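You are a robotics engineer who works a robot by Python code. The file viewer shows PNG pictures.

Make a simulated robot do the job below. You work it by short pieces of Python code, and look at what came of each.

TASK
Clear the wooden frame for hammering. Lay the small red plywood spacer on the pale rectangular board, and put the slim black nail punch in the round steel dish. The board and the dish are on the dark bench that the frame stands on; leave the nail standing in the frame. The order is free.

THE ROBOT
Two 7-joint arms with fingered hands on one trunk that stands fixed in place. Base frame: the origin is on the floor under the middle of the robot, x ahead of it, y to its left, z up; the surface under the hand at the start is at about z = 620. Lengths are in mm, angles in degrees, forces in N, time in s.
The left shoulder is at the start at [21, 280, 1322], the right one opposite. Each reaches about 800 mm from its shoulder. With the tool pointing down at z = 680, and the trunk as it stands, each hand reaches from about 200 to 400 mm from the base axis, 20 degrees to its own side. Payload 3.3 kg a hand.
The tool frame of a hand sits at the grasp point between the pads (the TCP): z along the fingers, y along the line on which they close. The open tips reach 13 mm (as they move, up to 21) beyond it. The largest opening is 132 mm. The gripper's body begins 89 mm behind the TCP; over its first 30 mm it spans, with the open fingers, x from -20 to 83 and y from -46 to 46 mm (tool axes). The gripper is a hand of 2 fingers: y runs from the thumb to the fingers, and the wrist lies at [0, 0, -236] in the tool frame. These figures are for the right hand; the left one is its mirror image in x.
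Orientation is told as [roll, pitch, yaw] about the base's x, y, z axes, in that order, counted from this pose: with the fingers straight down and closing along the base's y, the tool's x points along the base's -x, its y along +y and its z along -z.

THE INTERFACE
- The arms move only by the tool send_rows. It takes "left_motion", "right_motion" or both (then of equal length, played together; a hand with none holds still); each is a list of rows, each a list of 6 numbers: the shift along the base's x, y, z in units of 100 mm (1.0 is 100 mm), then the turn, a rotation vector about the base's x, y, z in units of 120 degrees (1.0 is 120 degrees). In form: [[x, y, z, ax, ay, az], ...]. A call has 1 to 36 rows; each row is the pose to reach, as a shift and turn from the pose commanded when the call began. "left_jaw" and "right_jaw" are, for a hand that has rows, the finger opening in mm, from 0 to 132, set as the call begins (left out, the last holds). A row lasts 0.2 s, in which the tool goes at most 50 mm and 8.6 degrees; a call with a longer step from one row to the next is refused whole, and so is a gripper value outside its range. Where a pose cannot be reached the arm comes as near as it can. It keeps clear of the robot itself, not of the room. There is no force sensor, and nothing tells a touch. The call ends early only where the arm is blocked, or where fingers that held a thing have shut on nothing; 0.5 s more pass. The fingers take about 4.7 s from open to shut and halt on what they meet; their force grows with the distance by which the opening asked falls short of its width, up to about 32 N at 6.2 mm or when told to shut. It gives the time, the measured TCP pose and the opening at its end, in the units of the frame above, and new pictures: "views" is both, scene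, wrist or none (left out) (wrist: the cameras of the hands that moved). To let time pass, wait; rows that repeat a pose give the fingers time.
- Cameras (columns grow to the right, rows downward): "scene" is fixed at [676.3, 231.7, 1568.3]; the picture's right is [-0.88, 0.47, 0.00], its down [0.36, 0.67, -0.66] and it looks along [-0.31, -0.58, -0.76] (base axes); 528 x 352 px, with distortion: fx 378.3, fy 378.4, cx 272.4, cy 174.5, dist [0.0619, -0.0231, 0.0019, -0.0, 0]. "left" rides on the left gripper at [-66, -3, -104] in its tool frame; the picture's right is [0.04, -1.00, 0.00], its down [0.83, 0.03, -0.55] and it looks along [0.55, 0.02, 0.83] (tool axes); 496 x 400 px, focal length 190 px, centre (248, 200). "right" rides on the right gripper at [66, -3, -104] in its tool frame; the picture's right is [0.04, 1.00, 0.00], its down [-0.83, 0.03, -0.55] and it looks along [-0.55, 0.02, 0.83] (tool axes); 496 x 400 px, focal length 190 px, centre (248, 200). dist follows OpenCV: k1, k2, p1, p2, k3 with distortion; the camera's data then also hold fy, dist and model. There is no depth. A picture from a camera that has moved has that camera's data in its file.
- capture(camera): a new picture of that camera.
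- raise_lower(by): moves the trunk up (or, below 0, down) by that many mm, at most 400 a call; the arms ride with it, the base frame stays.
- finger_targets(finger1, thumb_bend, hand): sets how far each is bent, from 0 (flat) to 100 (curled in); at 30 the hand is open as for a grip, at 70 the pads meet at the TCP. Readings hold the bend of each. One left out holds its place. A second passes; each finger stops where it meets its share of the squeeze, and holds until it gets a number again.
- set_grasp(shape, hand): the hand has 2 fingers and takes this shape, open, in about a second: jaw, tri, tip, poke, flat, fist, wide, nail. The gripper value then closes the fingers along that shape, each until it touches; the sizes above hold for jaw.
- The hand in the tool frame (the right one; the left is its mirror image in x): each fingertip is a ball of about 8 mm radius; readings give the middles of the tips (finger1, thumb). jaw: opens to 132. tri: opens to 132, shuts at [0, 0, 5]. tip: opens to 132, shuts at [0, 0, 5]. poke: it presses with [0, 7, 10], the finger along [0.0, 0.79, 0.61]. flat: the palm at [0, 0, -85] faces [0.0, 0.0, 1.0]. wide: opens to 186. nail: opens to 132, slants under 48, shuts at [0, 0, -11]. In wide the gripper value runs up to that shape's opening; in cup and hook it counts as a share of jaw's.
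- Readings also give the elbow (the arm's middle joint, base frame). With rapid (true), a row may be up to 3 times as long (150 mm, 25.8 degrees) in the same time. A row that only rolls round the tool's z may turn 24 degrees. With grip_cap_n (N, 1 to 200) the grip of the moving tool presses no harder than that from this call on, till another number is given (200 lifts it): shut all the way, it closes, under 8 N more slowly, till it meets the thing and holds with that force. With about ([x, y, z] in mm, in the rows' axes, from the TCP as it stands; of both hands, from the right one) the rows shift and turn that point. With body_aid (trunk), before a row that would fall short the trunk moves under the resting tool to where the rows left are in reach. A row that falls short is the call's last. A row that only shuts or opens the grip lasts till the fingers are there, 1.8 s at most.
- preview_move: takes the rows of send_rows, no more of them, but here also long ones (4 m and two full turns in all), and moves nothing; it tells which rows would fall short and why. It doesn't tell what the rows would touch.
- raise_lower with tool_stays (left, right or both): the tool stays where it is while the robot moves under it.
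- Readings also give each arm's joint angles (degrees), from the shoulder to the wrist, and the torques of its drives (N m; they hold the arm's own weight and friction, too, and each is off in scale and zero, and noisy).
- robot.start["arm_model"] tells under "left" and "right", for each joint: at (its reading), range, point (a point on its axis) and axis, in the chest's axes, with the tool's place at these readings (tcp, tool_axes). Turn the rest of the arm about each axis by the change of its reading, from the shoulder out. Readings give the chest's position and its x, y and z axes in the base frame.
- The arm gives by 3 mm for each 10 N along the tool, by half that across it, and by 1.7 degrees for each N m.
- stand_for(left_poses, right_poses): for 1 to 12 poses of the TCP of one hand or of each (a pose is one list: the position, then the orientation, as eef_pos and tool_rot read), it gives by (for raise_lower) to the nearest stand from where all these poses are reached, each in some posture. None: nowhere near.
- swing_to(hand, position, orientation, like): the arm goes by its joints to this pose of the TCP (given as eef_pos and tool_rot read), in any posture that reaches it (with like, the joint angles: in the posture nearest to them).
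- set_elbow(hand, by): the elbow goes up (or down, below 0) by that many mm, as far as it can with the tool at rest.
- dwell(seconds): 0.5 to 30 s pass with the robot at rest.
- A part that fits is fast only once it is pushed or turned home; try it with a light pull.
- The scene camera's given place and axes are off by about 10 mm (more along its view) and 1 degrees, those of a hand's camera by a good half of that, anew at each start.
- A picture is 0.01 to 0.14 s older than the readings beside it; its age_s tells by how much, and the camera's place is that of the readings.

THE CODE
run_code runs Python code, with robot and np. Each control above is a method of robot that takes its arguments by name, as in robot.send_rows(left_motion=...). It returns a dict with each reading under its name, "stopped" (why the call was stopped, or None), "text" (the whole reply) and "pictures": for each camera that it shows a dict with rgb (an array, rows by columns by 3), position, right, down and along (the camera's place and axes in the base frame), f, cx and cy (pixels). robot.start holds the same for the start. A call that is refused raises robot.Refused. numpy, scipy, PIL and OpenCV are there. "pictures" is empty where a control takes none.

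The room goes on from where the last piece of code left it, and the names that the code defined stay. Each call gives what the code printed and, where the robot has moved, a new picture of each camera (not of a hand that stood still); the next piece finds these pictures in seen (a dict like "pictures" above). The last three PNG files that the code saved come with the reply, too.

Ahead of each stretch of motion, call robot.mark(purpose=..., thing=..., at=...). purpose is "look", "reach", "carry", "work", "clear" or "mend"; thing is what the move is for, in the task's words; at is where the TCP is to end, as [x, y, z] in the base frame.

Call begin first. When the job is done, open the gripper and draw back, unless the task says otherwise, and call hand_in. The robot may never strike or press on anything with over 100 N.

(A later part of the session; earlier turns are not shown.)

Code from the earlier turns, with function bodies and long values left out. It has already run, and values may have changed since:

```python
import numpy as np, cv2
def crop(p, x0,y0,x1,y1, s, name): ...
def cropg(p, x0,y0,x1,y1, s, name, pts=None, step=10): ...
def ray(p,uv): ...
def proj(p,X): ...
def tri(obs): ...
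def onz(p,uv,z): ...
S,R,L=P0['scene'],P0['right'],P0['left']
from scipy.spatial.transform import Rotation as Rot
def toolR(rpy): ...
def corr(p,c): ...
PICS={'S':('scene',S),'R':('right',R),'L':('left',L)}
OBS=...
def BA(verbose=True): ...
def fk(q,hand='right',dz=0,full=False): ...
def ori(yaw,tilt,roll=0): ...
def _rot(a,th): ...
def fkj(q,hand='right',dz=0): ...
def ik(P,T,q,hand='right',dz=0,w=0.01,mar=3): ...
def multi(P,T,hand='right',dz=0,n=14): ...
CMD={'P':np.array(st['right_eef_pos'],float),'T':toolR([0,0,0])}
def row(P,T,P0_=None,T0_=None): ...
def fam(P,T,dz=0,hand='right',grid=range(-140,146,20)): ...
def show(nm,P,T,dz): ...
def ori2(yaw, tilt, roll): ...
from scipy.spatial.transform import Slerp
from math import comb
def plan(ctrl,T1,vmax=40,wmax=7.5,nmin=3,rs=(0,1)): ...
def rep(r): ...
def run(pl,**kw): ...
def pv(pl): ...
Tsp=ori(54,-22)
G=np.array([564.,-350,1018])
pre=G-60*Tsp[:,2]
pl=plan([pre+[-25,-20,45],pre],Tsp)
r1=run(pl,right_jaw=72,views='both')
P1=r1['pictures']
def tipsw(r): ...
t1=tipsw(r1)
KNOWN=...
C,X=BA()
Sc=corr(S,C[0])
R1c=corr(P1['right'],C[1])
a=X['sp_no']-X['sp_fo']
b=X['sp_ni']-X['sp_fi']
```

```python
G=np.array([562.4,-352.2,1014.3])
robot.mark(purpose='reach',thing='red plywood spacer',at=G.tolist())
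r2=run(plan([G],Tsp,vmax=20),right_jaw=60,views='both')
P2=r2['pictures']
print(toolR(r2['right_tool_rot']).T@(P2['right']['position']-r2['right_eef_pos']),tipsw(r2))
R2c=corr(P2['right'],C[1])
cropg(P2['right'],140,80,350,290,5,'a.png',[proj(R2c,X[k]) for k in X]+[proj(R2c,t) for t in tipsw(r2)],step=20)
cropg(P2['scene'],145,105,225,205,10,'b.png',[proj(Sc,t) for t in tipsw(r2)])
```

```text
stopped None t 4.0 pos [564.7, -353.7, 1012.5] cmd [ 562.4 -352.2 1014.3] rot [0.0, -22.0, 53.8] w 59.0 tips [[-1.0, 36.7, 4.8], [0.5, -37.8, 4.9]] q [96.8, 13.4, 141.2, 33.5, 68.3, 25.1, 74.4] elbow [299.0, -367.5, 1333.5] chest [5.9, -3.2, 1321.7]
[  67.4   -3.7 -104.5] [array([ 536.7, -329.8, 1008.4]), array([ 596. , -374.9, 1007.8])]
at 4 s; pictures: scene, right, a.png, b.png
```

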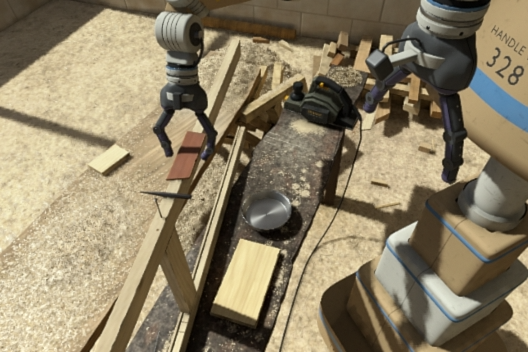

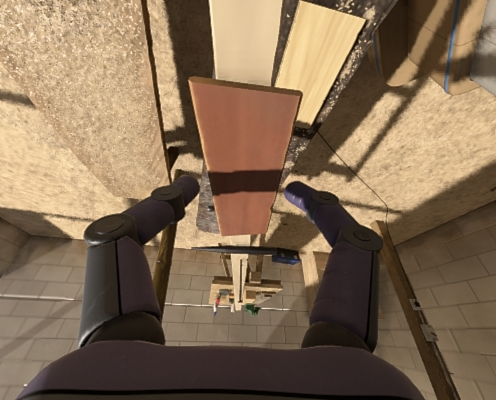

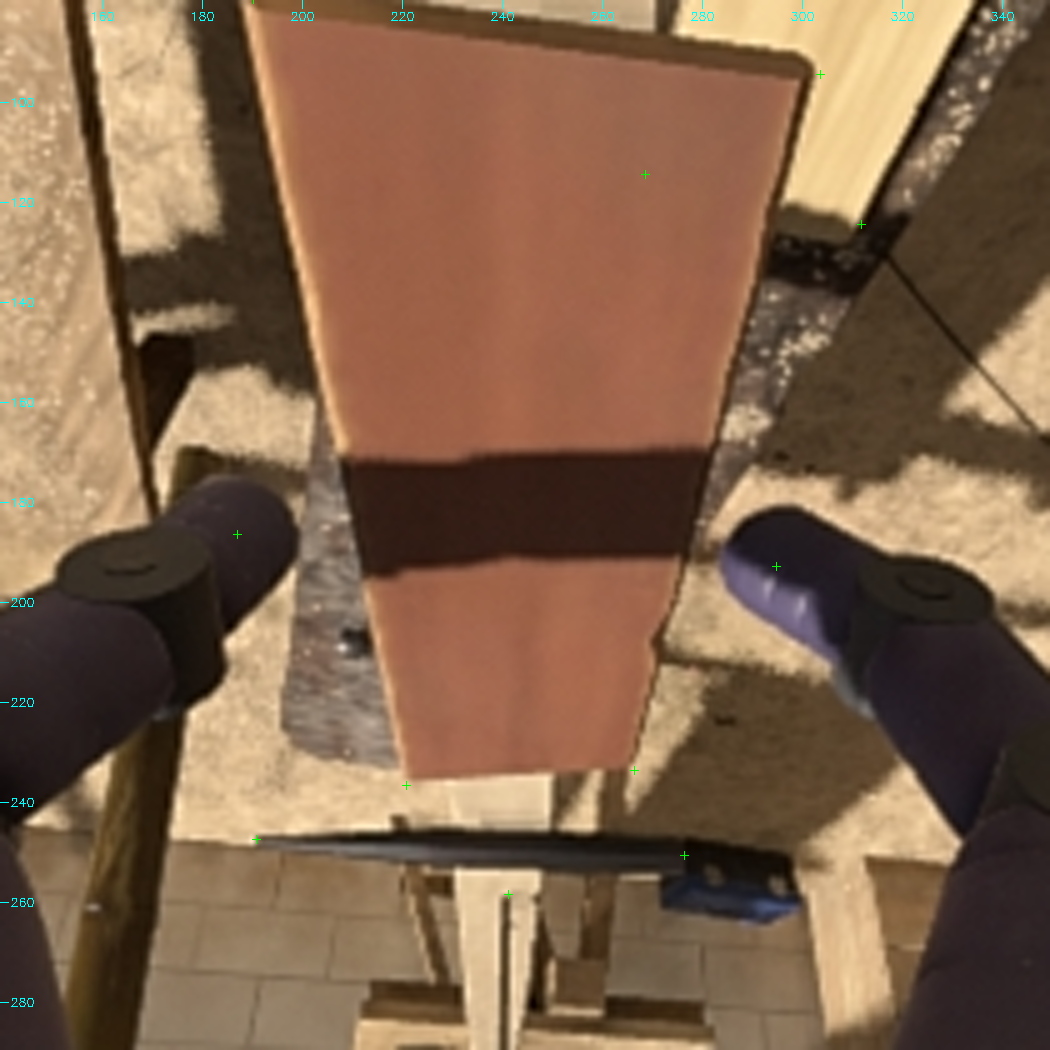

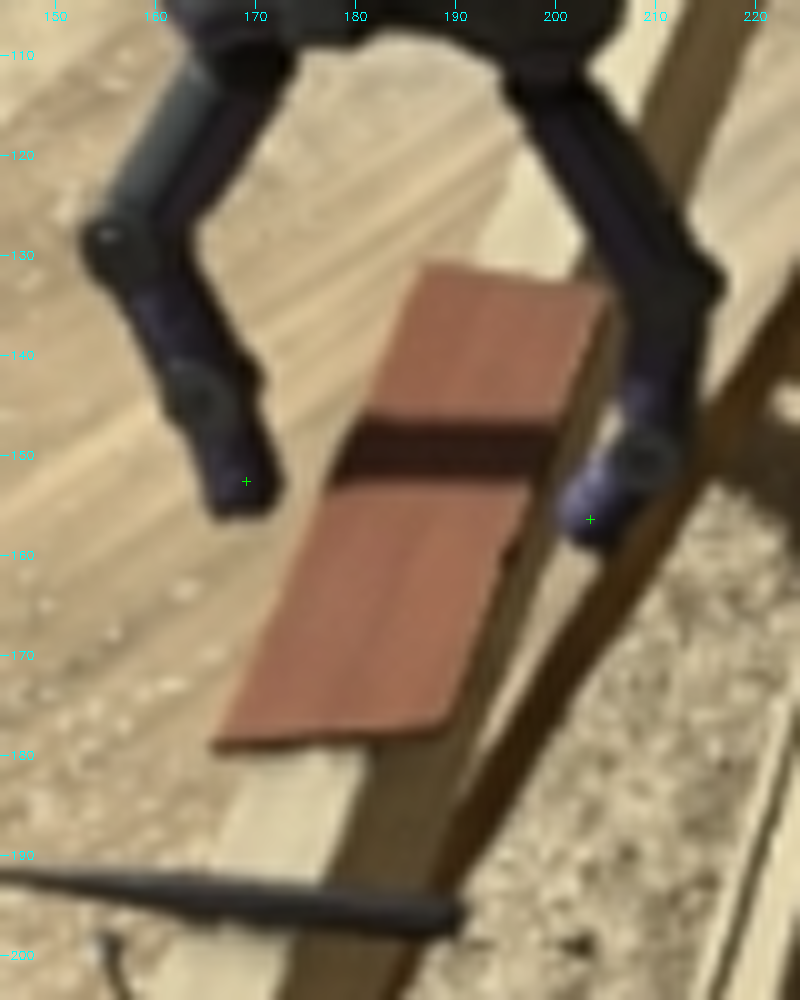

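```python
cropg(P2['right'],180,65,320,140,9,'a.png',[proj(R2c,X[k]) for k in X])
cropg(P2['right'],180,220,300,320,9,'b.png',[proj(R2c,X[k]) for k in X])
cropg(P2['right'],280,0,390,50,9,'c.png',[proj(R2c,X[k]) for k in X])
```

```text
at 4 s; pictures: a.png, b.png, c.png
```

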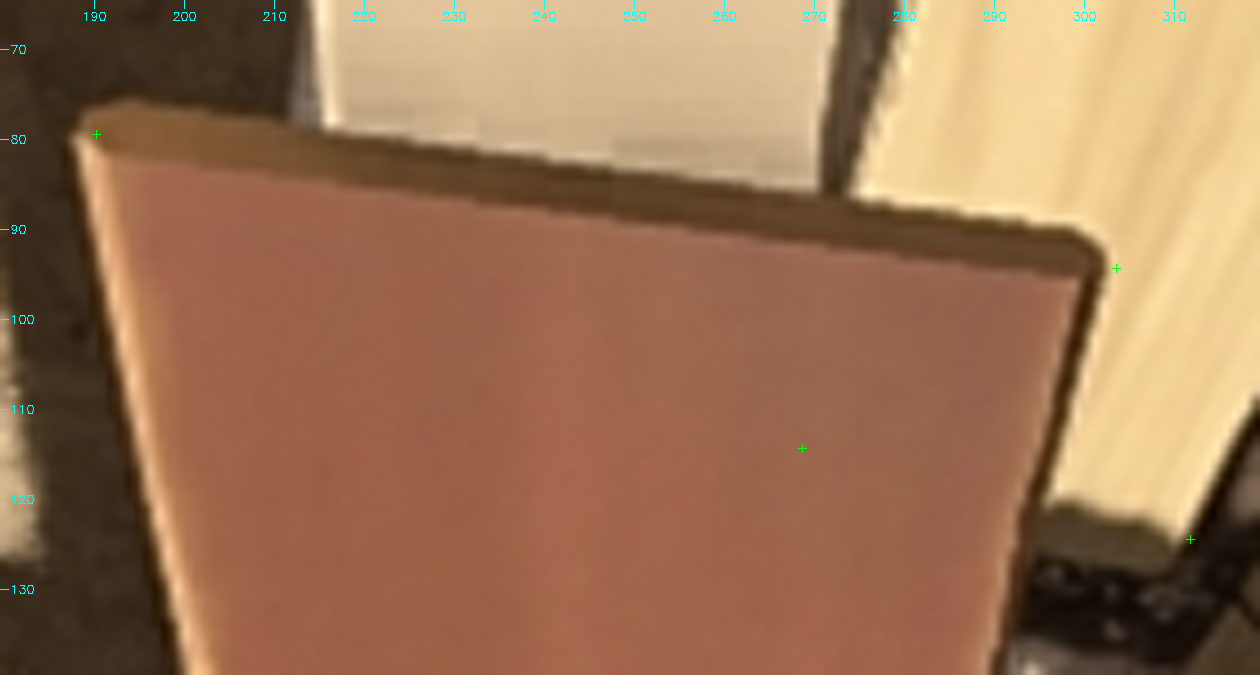

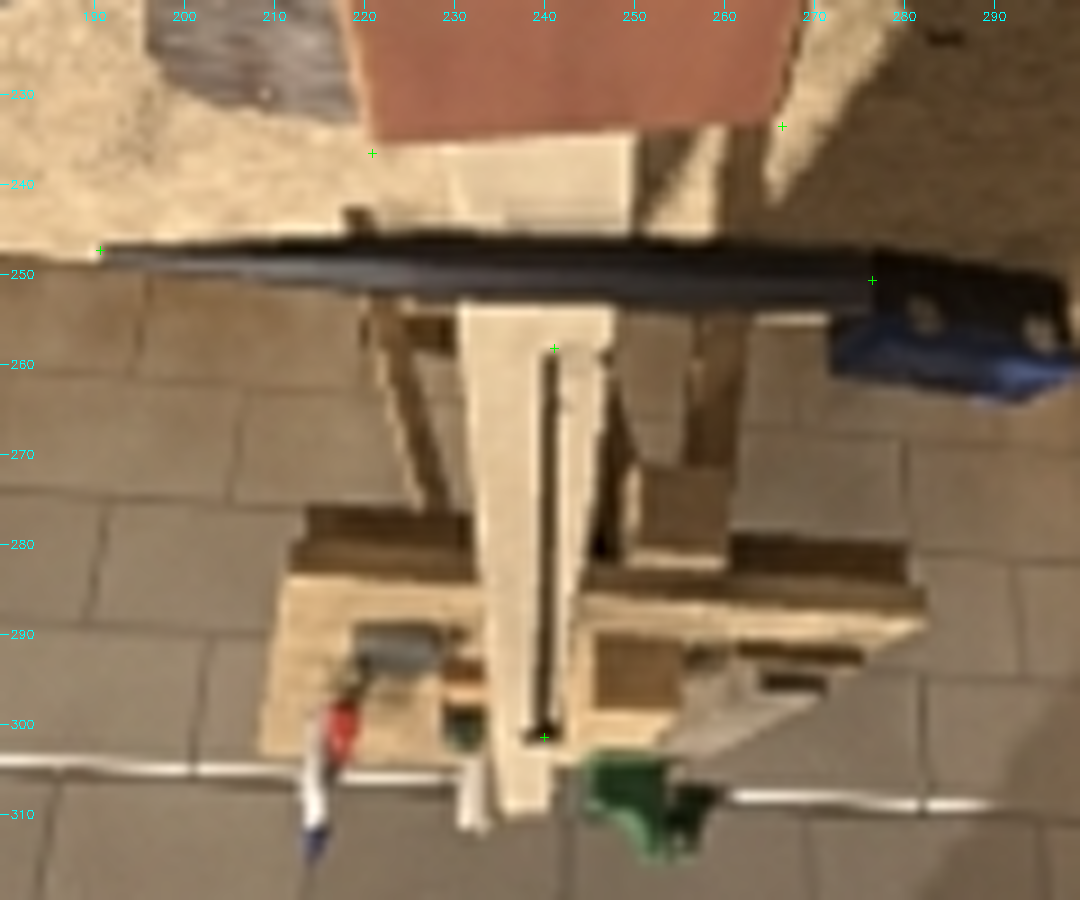

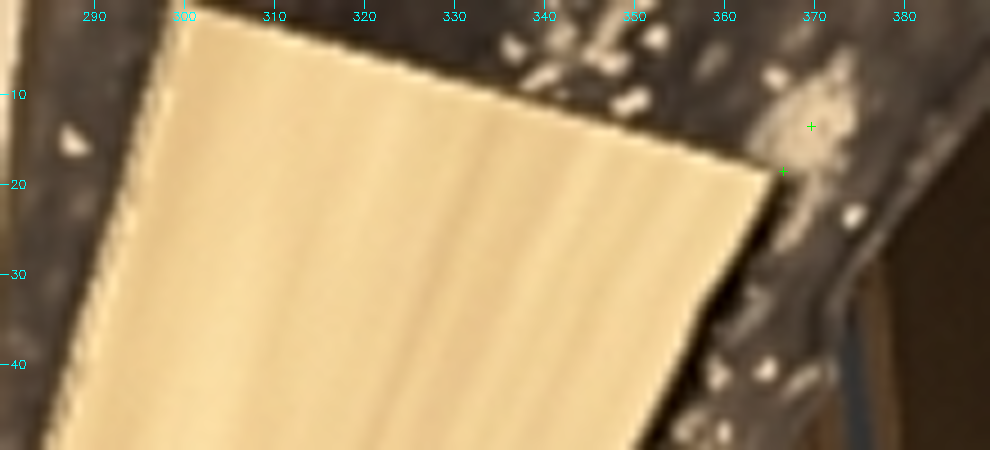

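```python
PICS['R2']=('right',P2['right'])
for n,uv in dict(sp_fo=(188.3,80.2),sp_fi=(302,94.6),sp_ni=(266.4,233.0),sp_no=(220.5,235.6),ptip=(190.5,247.8),b_fi=(365.9,18.8),b_ni=(311,124.7),dust1=(369.2,13.6),nfoot=(240.7,258.5),nhead=(239.8,301.5),pbutt=(276.3,250.6)).items(): OBS[n].append(('R2',uv))
t2=tipsw(r2)
KNOWN+=[('S',(204.3,155.5),t2[0],.8),('S',(168.8,152.6),t2[1],.8),('R2',(295.5,192.5),t2[0],2.5),('R2',(187,186.5),t2[1],2.5)]
C,X=BA(False)
for k in X: print(k,X[k])
r3=run([(G,Tsp)],right_jaw=0,grip_cap_n=15,views='both')
P3=r3['pictures']
cropg(P3['right'],140,60,350,290,5,'a.png',step=20)
cropg(P3['scene'],145,105,225,205,10,'b.png')
Tb=ori(45,-22)
for e,T in [([500,-229,1030],Tb),([492,-237,1000],Tb),([492,-237,950],Tb),([492,-237,900],Tb),([500,-229,950],ori(50,-22))]:
    pv([(G+[0,0,35],Tsp),(e,T)])
```

```text
sp_fo [ 541.9 -420.6 1010.1]
sp_fi [ 507.8 -391.9 1010.5]
sp_ni [ 583.  -288.  1011.5]
sp_no [ 625.7 -304.9 1011. ]
ptip [ 678.7 -296.9 1010.3]
dish [ 370.9 -381.   632.1]
b_fo [ 478.8 -337.8  639.4]
b_fi [ 394.2 -251.2  640.4]
b_ni [ 539.7 -105.8  643.6]
b_no [ 617.7 -194.4  648.1]
dust1 [ 383.4 -246.6  618.8]
pbutt [ 597.7 -238.7 1010.5]
nfoot [ 660.2 -223.1 1005.4]
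nhead [ 659.4 -222.2 1058.6]
stopped None t 5.6 pos [564.8, -353.8, 1012.6] cmd [ 562.4 -352.2 1014.3] rot [0.0, -22.0, 53.8] w 40.9 tips [[0.1, 29.3, 5.7], [0.2, -27.7, 4.4]] q [96.8, 13.4, 141.1, 33.5, 68.3, 25.1, 74.3] elbow [299.0, -367.5, 1333.5] chest [6.0, -3.2, 1321.7]
right hand would fall short: row 2 (row 2: the arm would meet the robot's body; short by 24.0 mm and 1.0 degrees; another posture of the arm reaches the last pose; with body_aid the robot looks for a place from which the rows are in reach)
right fingertips at the last pose, as now bent (base frame): [[478.0, -207.0, 1026.0], [518.0, -248.0, 1027.0]]
right hand would fall short: row 2 (row 2: the arm would meet the robot's body; short by 23.0 mm and 1.0 degrees; another posture of the arm reaches the last pose; with body_aid the robot looks for a place from which the rows are in reach)
right fingertips at the last pose, as now bent (base frame): [[470.0, -215.0, 996.0], [510.0, -256.0, 997.0]]
every row is in reach
right fingertips at the last pose, as now bent (base frame): [[470.0, -215.0, 946.0], [510.0, -256.0, 947.0]]
every row is in reach
right fingertips at the last pose, as now bent (base frame): [[470.0, -215.0, 896.0], [510.0, -256.0, 897.0]]
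every row is in reach
right fingertips at the last pose, as now bent (base frame): [[477.0, -209.0, 946.0], [520.0, -246.0, 947.0]]
at 6 s; pictures: scene, right, a.png, b.png
```

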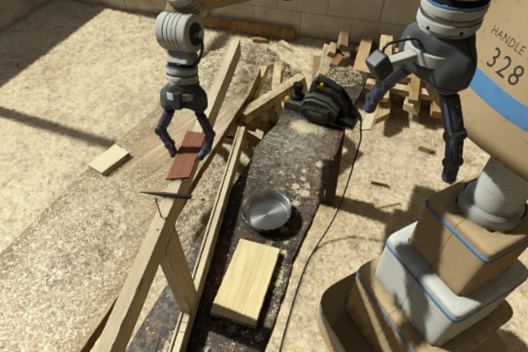

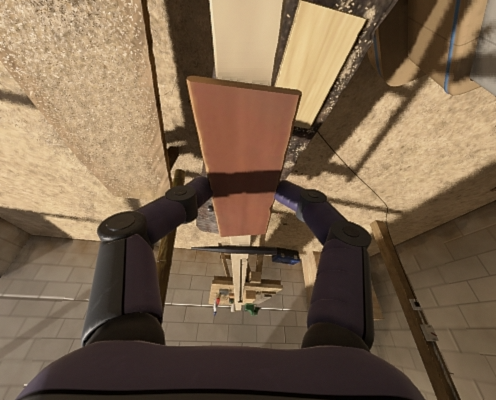

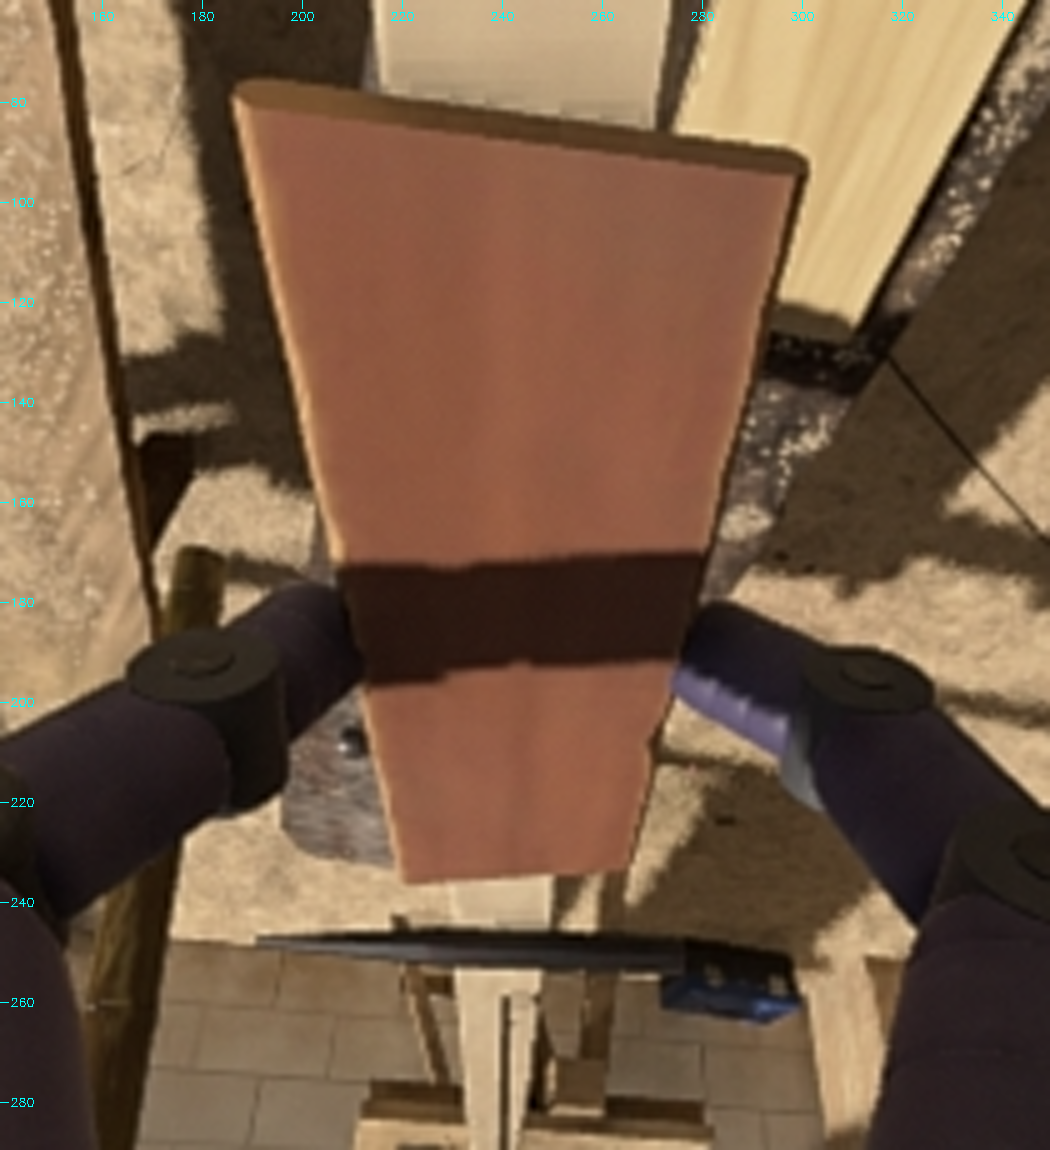

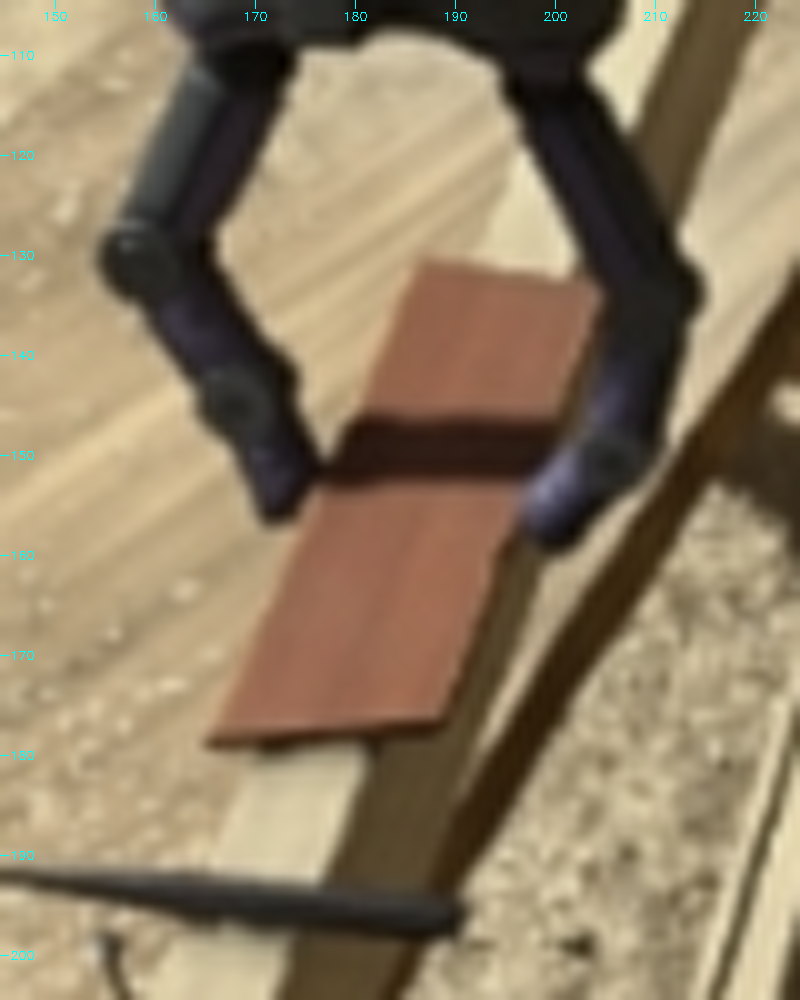

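```python
def sdist(p): return 664-(0.805*p[0]-0.593*p[1])+1
for e,T in [([496,-233,940],ori(47,-22)),([500,-229,940],ori(49,-22)),([492,-237,940],ori(46,-22))]:
    pl=plan([G+[0,0,55],[522,-285,1065],np.array(e)+[4,-12,60],e],T,vmax=32)
    pv(pl+[(np.array(e)-[0,0,45],T)])
for p,t in pl: print(p,round(sdist(p)))
```

```text
every row is in reach
right fingertips at the last pose, as now bent (base frame): [[474.0, -212.0, 891.0], [515.0, -251.0, 892.0]]
every row is in reach
right fingertips at the last pose, as now bent (base frame): [[477.0, -209.0, 891.0], [520.0, -247.0, 892.0]]
every row is in reach
right fingertips at the last pose, as now bent (base frame): [[470.0, -216.0, 891.0], [511.0, -256.0, 892.0]]
[ 561.6 -350.8 1026.3] 5
[ 557.8 -344.7 1039. ] 12
[ 550.2 -332.2 1047.4] 25
[ 539.1 -314.4 1047.8] 45
[ 526.2 -294.  1038.8] 67
[ 513.9 -274.5 1021.5] 89
[ 503.9 -258.5  998.8] 106
[ 497.1 -247.2  975.2] 118
[ 493.4 -240.4  954.5] 125
[ 492. -237.  940.] 128
at 6 s; pictures: scene
```

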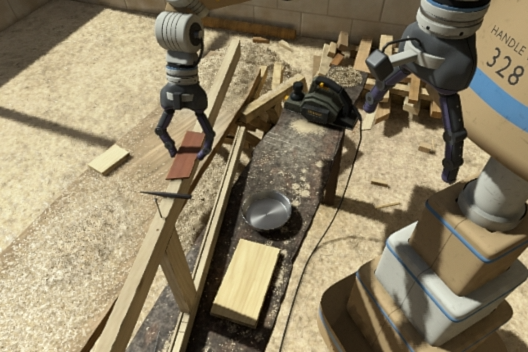

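```python
e=np.array([497.,-231,940]);Tb=ori(47,-22)
pl=plan([G+[0,0,55],[520,-288,1065],e+[2,-14,60],e],Tb,vmax=32)
pv(pl+[(e-[0,0,45],Tb)])
robot.mark(purpose='carry',thing='red plywood spacer',at=[497,-231,657])
r4=run(pl,views='both')
P4=r4['pictures']
cropg(P4['right'],100,0,440,290,4,'a.png',[proj(corr(P4['right'],C[1]),X[k]) for k in X],step=20)
cropg(P4['scene'],125,40,400,340,4,'b.png',step=20)
```

```text
every row is in reach
right fingertips at the last pose, as now bent (base frame): [[475.0, -210.0, 891.0], [516.0, -249.0, 892.0]]
stopped None t 8.6 pos [493.7, -232.1, 940.1] cmd [ 497. -231.  940.] rot [0.3, -22.1, 46.9] w 40.9 tips [[0.1, 29.3, 5.7], [0.2, -27.7, 4.4]] q [99.6, -19.7, 134.6, 82.5, 57.7, -7.0, 69.2] elbow [302.1, -200.5, 1347.3] chest [6.5, -0.6, 1320.7]
at 9 s; pictures: scene, right, a.png, b.png
```

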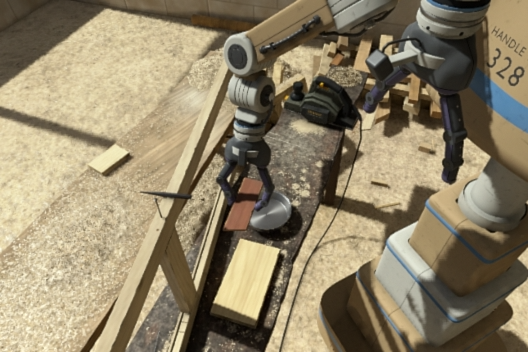

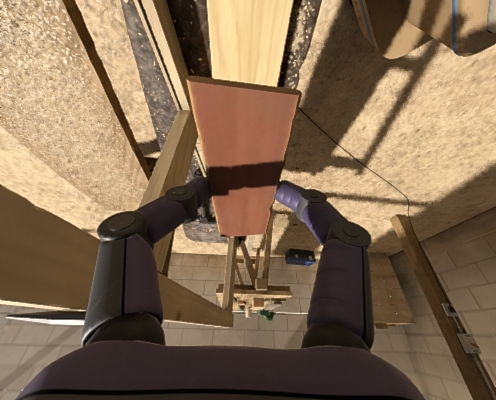

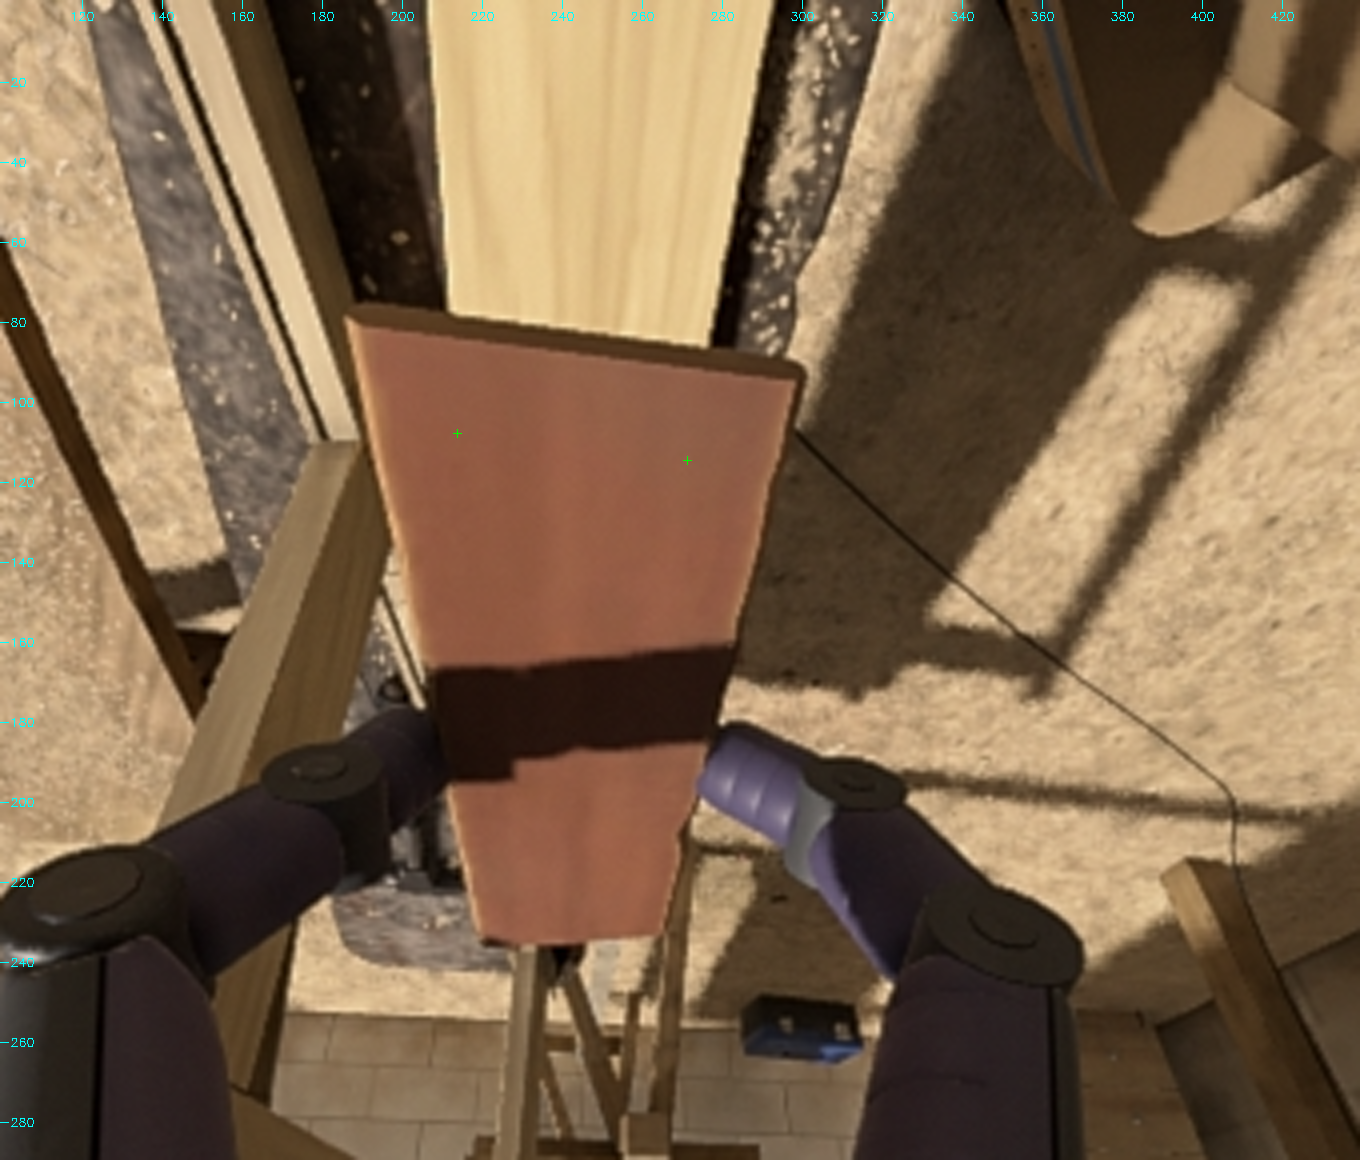

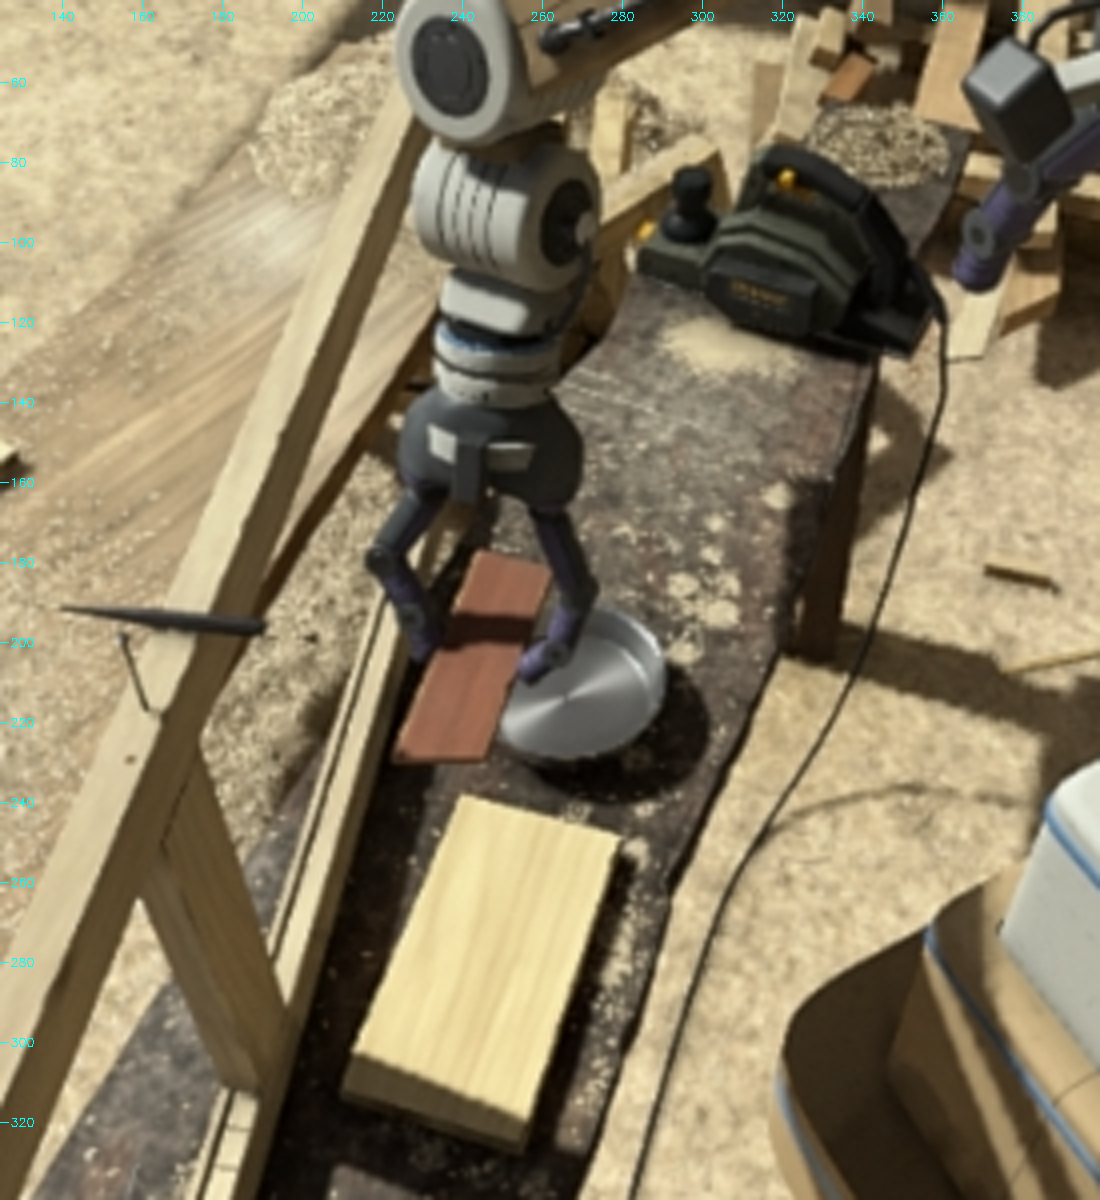

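```python
pts=fkj(np.array(r4['right_joint angles']))[2]
print([(p,round(sdist(p))) for p in pts[3:]])
assert min(sdist(p) for p in pts[3:])>110
r5=robot.raise_lower(by=-250)
CMD['P']=CMD['P']+[0,0,-250];rep(r5)
P5={k:robot.capture(camera=k)['pictures'][k] for k in ['right','scene']}
cropg(P5['right'],100,0,440,290,4,'a.png',[proj(corr(P5['right'],C[1]),X[k]) for k in X if k[0]=='b'],step=20)
cropg(P5['scene'],195,190,305,340,7,'b.png',[proj(corr(S,C[0]),t) for t in tipsw(r5)])
```

```text
[(array([ 302. , -202.4, 1348.2]), 302), (array([ 419.6, -313.4, 1230.5]), 141), (array([ 430.3, -297.3, 1162.3]), 142), (array([ 444.4, -282.1, 1111.4]), 140)]
stopped None t 12.2 pos [493.8, -231.6, 692.5] cmd [ 497. -231.  690.] rot [0.3, -22.0, 47.1] w 40.9 tips [[0.1, 29.3, 5.7], [0.2, -27.7, 4.4]] q [106.8, -19.0, 139.4, 88.1, 54.8, -6.8, 64.3] elbow [315.2, -203.4, 1109.4] chest [21.1, -1.2, 1072.7]
at 12 s; pictures: scene, right, left, a.png, b.png
```

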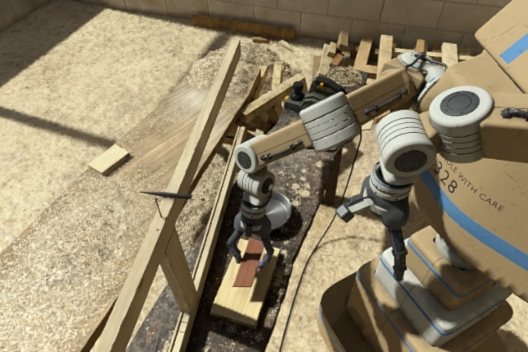

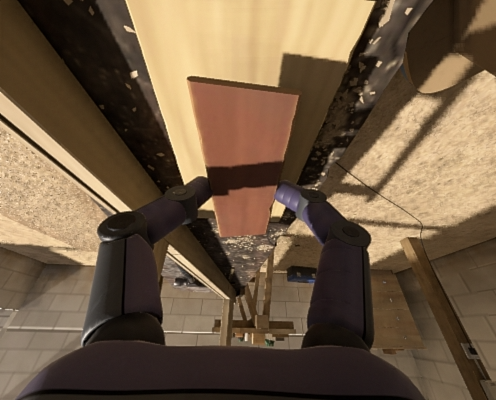

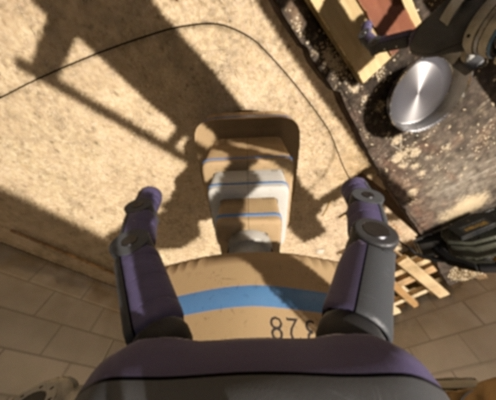

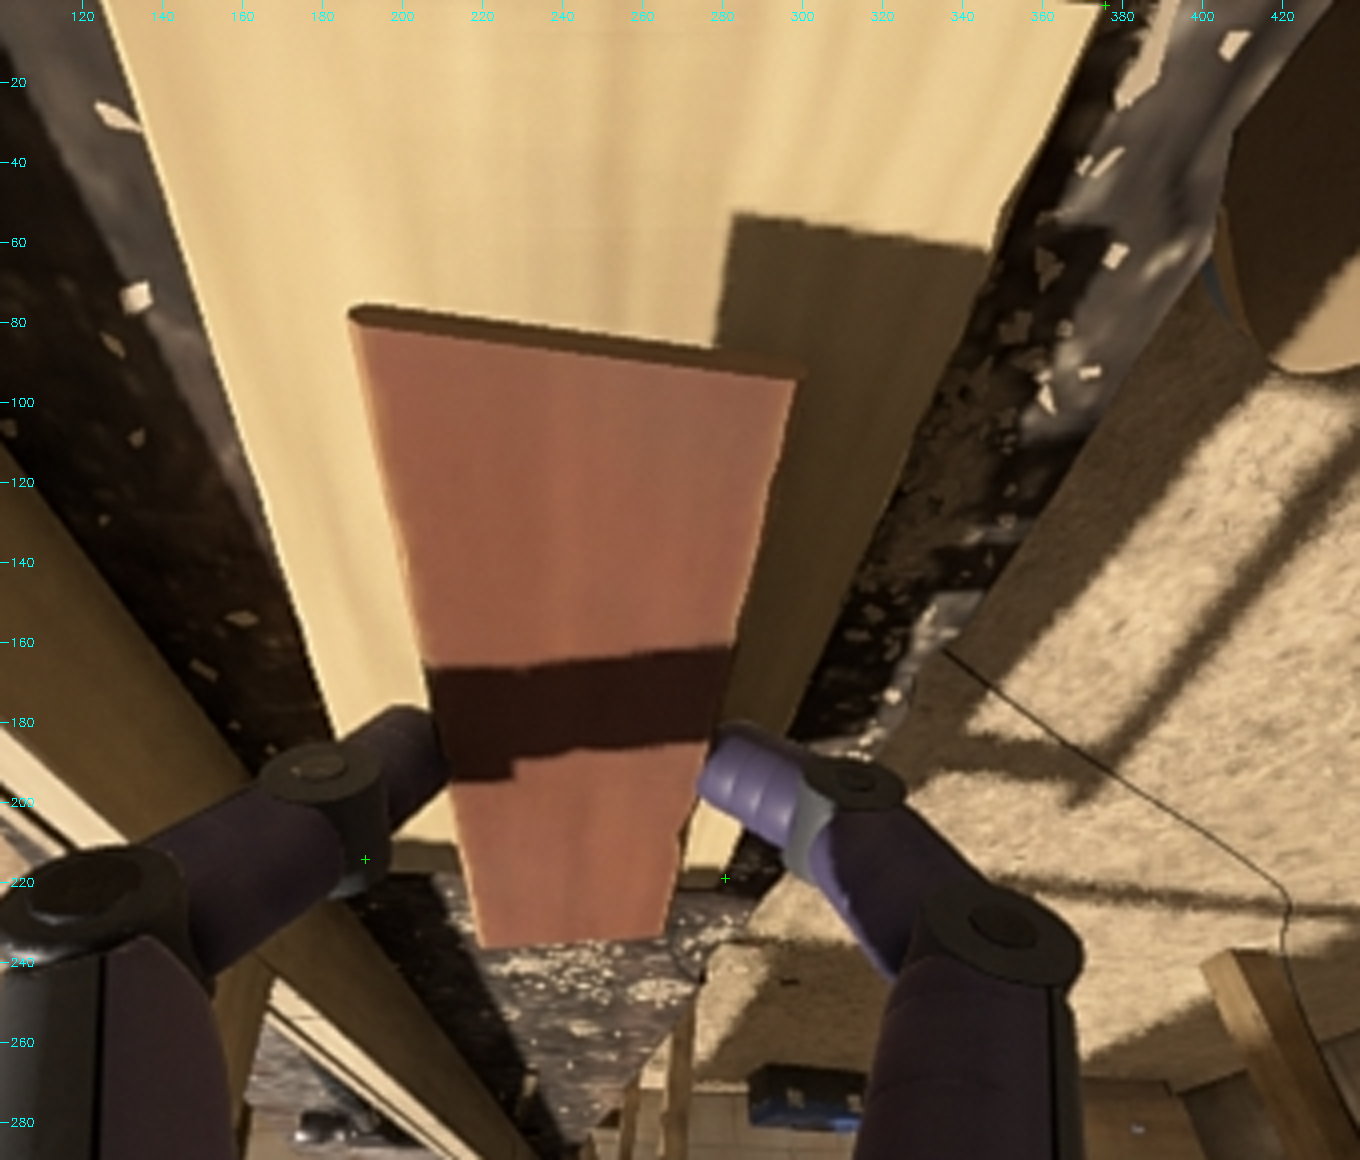

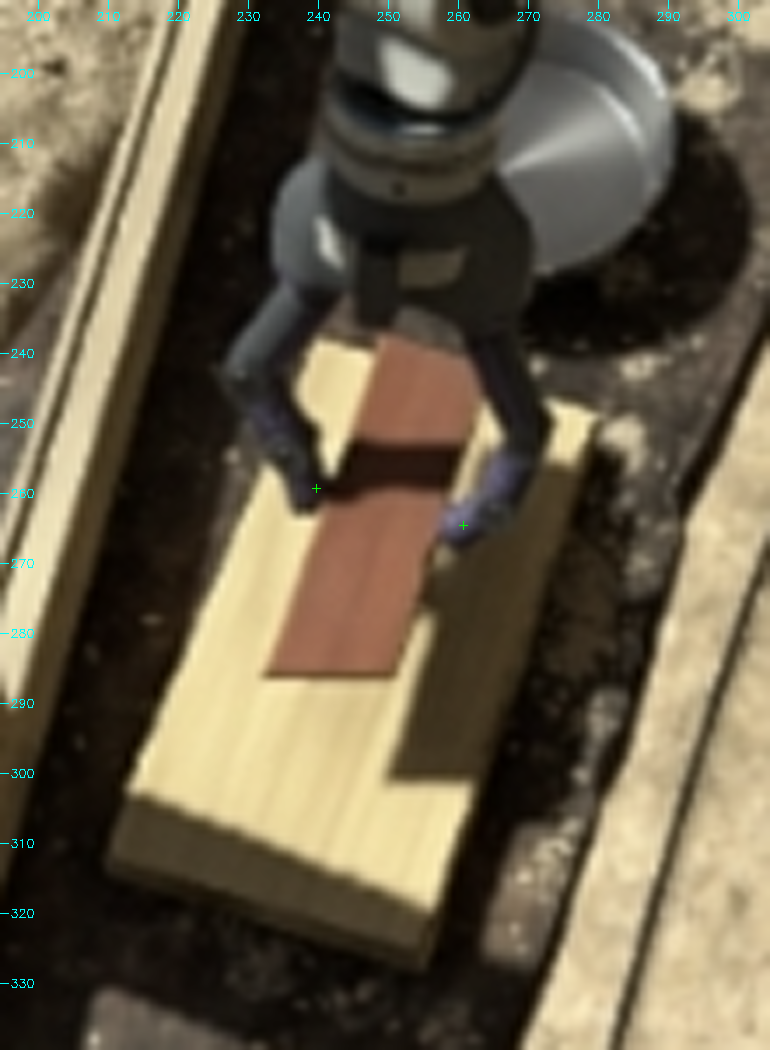

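```python
L5=seen['left']
cropg(P5['right'],345,0,420,45,12,'a.png',[proj(corr(P5['right'],C[1]),X[k]) for k in X if k[0]=='b'])
cropg(P5['right'],185,195,300,240,10,'b.png',[proj(corr(P5['right'],C[1]),X[k]) for k in X if k[0]=='b'])
cropg(L5,330,0,490,145,8,'c.png',[proj(corr(L5,C[2]),X[k]) for k in X if k[0] in 'bd']+[proj(corr(L5,C[2]),t) for t in tipsw(r5)])
print(toolR(r5['right_tool_rot']).T@(P5['right']['position']-r5['right_eef_pos']),r5['chest axes'],r5['left_eef_pos'])
```

```text
[  66.4   -3.4 -103.3] [[0.9969, 0.0001, -0.0784], [0.0, 1.0, 0.001], [0.0784, -0.0009, 0.9969]] [346.2, -11.8, 989.5]
at 12 s; pictures: a.png, b.png, c.png
```

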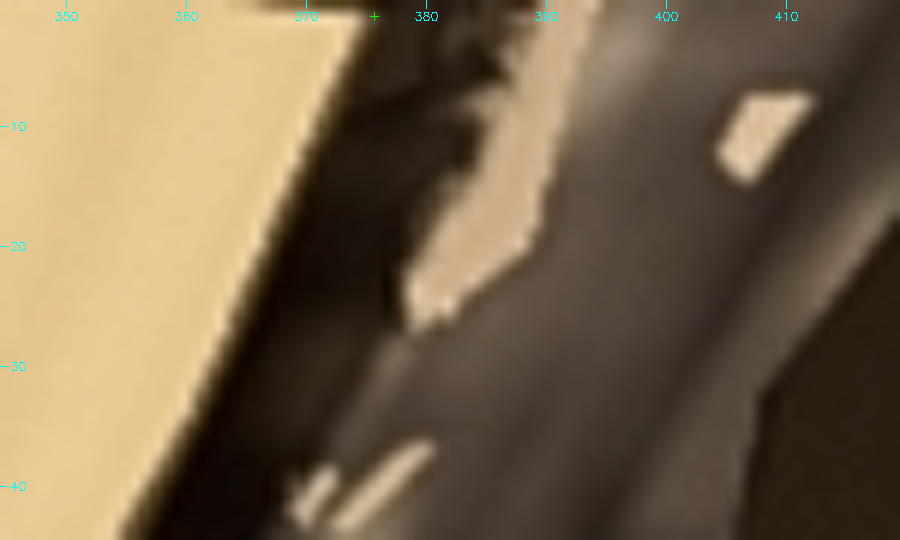

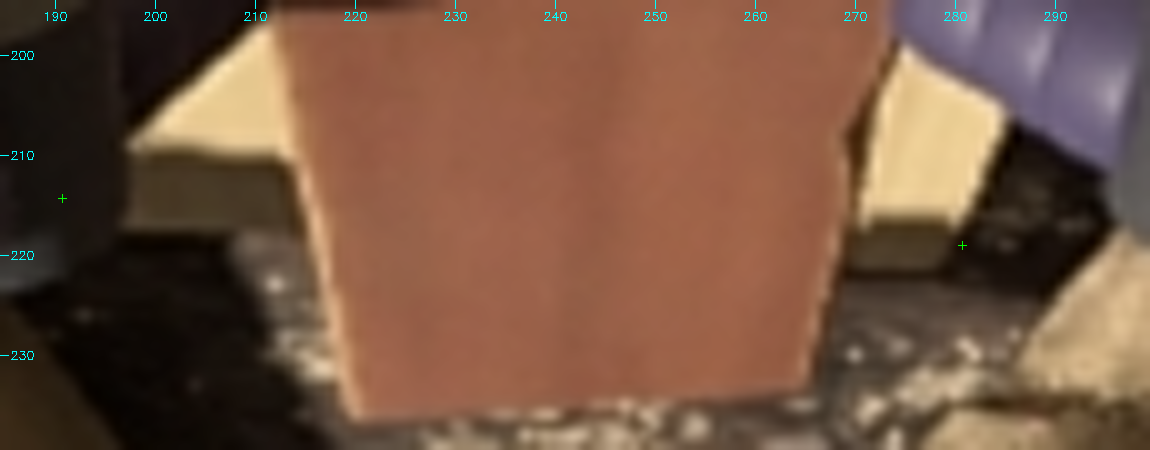

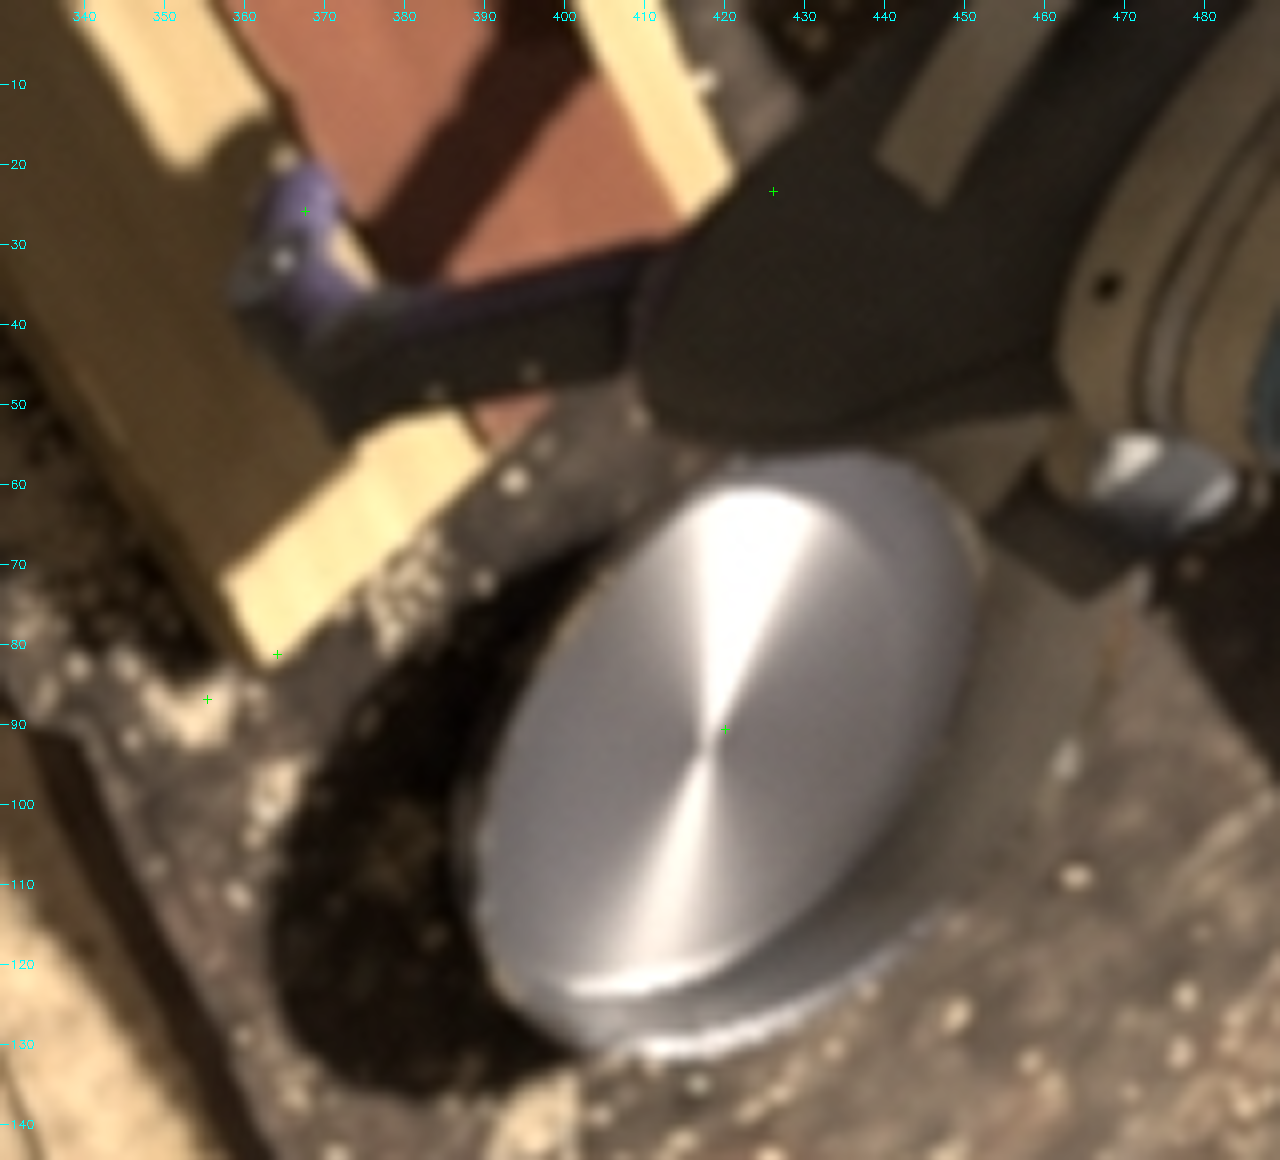

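```python
PICS['R5']=('right',P5['right']);PICS['L5']=('left',L5)
OBS['b_fi']+=[('R5',(375.1,0.7)),('L5',(363.3,83.5))]
OBS['b_ni']+=[('R5',(280.0,217.3))]
OBS['dish']+=[('L5',(417.7,92.8))];OBS['dust1']+=[('L5',(353.7,88.8))]
OBS['b_sh']=[('S',(277.3,256.3)),('R5',(347,62.5)),('L5',(357,72.3))]
t5=tipsw(r5)
KNOWN+=[('S',(260,265),t5[0],.8),('S',(239,260.2),t5[1],.8),('L5',(366.8,25.3),t5[0],1.5)]
C,X=BA()
Sc=corr(S,C[0]);R5c=corr(P5['right'],C[1]);R1c=corr(P1['right'],C[1]);R4c=corr(P4['right'],C[1]);Rc=corr(R,C[1]);L5c=corr(L5,C[2])
def plane(p,a,b):
    o,d1=ray(p,a);_,d2=ray(p,b);n=np.cross(d1,d2);return o,n/np.linalg.norm(n)
def hit(p,uv,pl_):
    o,d=ray(p,uv);return o+d*((pl_[0]-o)@pl_[1])/(d@pl_[1])
nb=np.array([-0.7071,0.7071,0])
for z in [636,640,644]:
    print(z,[np.round([onz(p,uv,z)@nb for uv in uvs],1).tolist() for p,uvs in [(R5c,[(126,0),(183,183),(375.1,.7),(280,217.3)]),(Sc,[(239.7,237.9),(212.2,302.3),(279.7,249),(256.6,319.7)]),(R4c,[(206.5,0),(211,77),(292,0),(276.7,85)])]])
```

```text
[[3.17, -6.54, -0.51, 0.83, -0.12, 0.1], [6.59, 3.64, -3.62, 0.15, -0.45, -0.43], [-1.73, -3.23, -9.44, -0.28, 0.25, 0.14]] 29.366403335861577
sp_fo [ 541.3 -421.  1009.9] [0.8 0.6 1.3]
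sp_fi [ 506.9 -392.2 1010.6] [0.6 0.7 1.1]
sp_ni [ 582.7 -288.2 1011.4] [0.7 1.  0.9]
sp_no [ 625.5 -305.3 1010.9] [0.9 1.  0.9]
ptip [ 678.6 -297.4 1010.2] [1.  1.  0.9]
dish [ 369.3 -381.5  629. ] [1.2 1.6 2.9]
b_fo [ 478.1 -338.4  637.8] [1.1 0.9 2.6]
b_fi [ 393.1 -251.2  639.4] [0.7 0.6 1.6]
b_ni [ 539.7 -105.9  641. ] [0.8 1.  1.2]
b_no [ 617.3 -194.8  646.7] [1.4 1.6 3.2]
dust1 [ 381.8 -246.3  616.2] [0.9 0.8 2. ]
pbutt [ 597.5 -239.  1010.4] [0.8 1.2 0.9]
nfoot [ 660.2 -223.5 1005.3] [0.9 1.2 0.9]
nhead [ 659.4 -222.5 1058.6] [0.9 1.3 0.8]
b_sh [ 411.3 -233.8  639.2] [0.6 0.8 1.5]
[-0.4 -0.1 -0.9  0.5 -0.9  0.7  0.8 -0.4  0.8 -0.7  0.7 -0.5 -1.   0.3
  0.3 -0.2  0.5 -0.   0.  -0.8 -0.3  0.2 -0.3  0.2 -0.6  0.4 -0.8  0.4
  0.8 -0.6  0.1  0.4  0.2 -0.  -0.4  0.  -0.1  1.   0.1 -0.6 -0.4  0.5
 -0.  -0.1 -0.9  1.7  0.7 -0.7 -0.7  0.1 -0.3  0.2 -0.1  0.4  0.3  0.1
  0.2 -0.3  0.9  0.3 -0.6  0.  -0.2  0.1  0.4 -0.1  0.1 -0.2 -0.2 -1.6
 -0.8  0.3 -0.1 -0.4  0.2 -0.6 -0.5  0.   0.5 -0.8  0.7  0.3  0.5  0.1
 -0.4  0.6  0.5  0.4  0.4 -0.9  0.   1.4 -0.9  0.3  0.3 -0.2  0.7 -1.
  0.2 -0.   0.1  0.2 -0.2 -0.1 -0.2 -0.1 -0.1  0.3  0.2 -0.3  0.3  0.
 -0.1  0.3 -0.1 -0.2 -0.3  0.4  0.1 -0.   0.2  0.1 -0.3 -1.1  0.1 -0.6
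 -0.3 -0.3  0.2  0.5  0.5  0.6  0.6  0.7  0.  -0.1 -1.1  0.8  0.3  0.4
 -0.1  0.5 -0.4 -0.3 -0.3  0.1 -1.   1.   0.4 -0.  -0.7  0.2  0.   0.1
  0.5 -0.6  0.5 -1.3  0.4  1.2  0.4 -0.8 -0.   1.  -0.2  0.1  1.6  0.9
 -0.7  0.3 -0.9 -0.9 -0.4 -0.8 -1.9 -0.6  0.5  0.3]
636 [[-575.0, -576.8, -454.0, -454.9], [-576.8, -578.0, -456.3, -456.3], [-574.3, -577.0, -455.6, -455.3]]
640 [[-573.2, -574.9, -455.9, -456.7], [-575.7, -576.9, -455.7, -455.7], [-573.7, -576.3, -456.2, -455.9]]
644 [[-571.3, -573.0, -457.7, -458.5], [-574.6, -575.8, -455.0, -455.1], [-573.1, -575.6, -456.8, -456.5]]
at 12 s; pictures: none, as the robot has not moved
```

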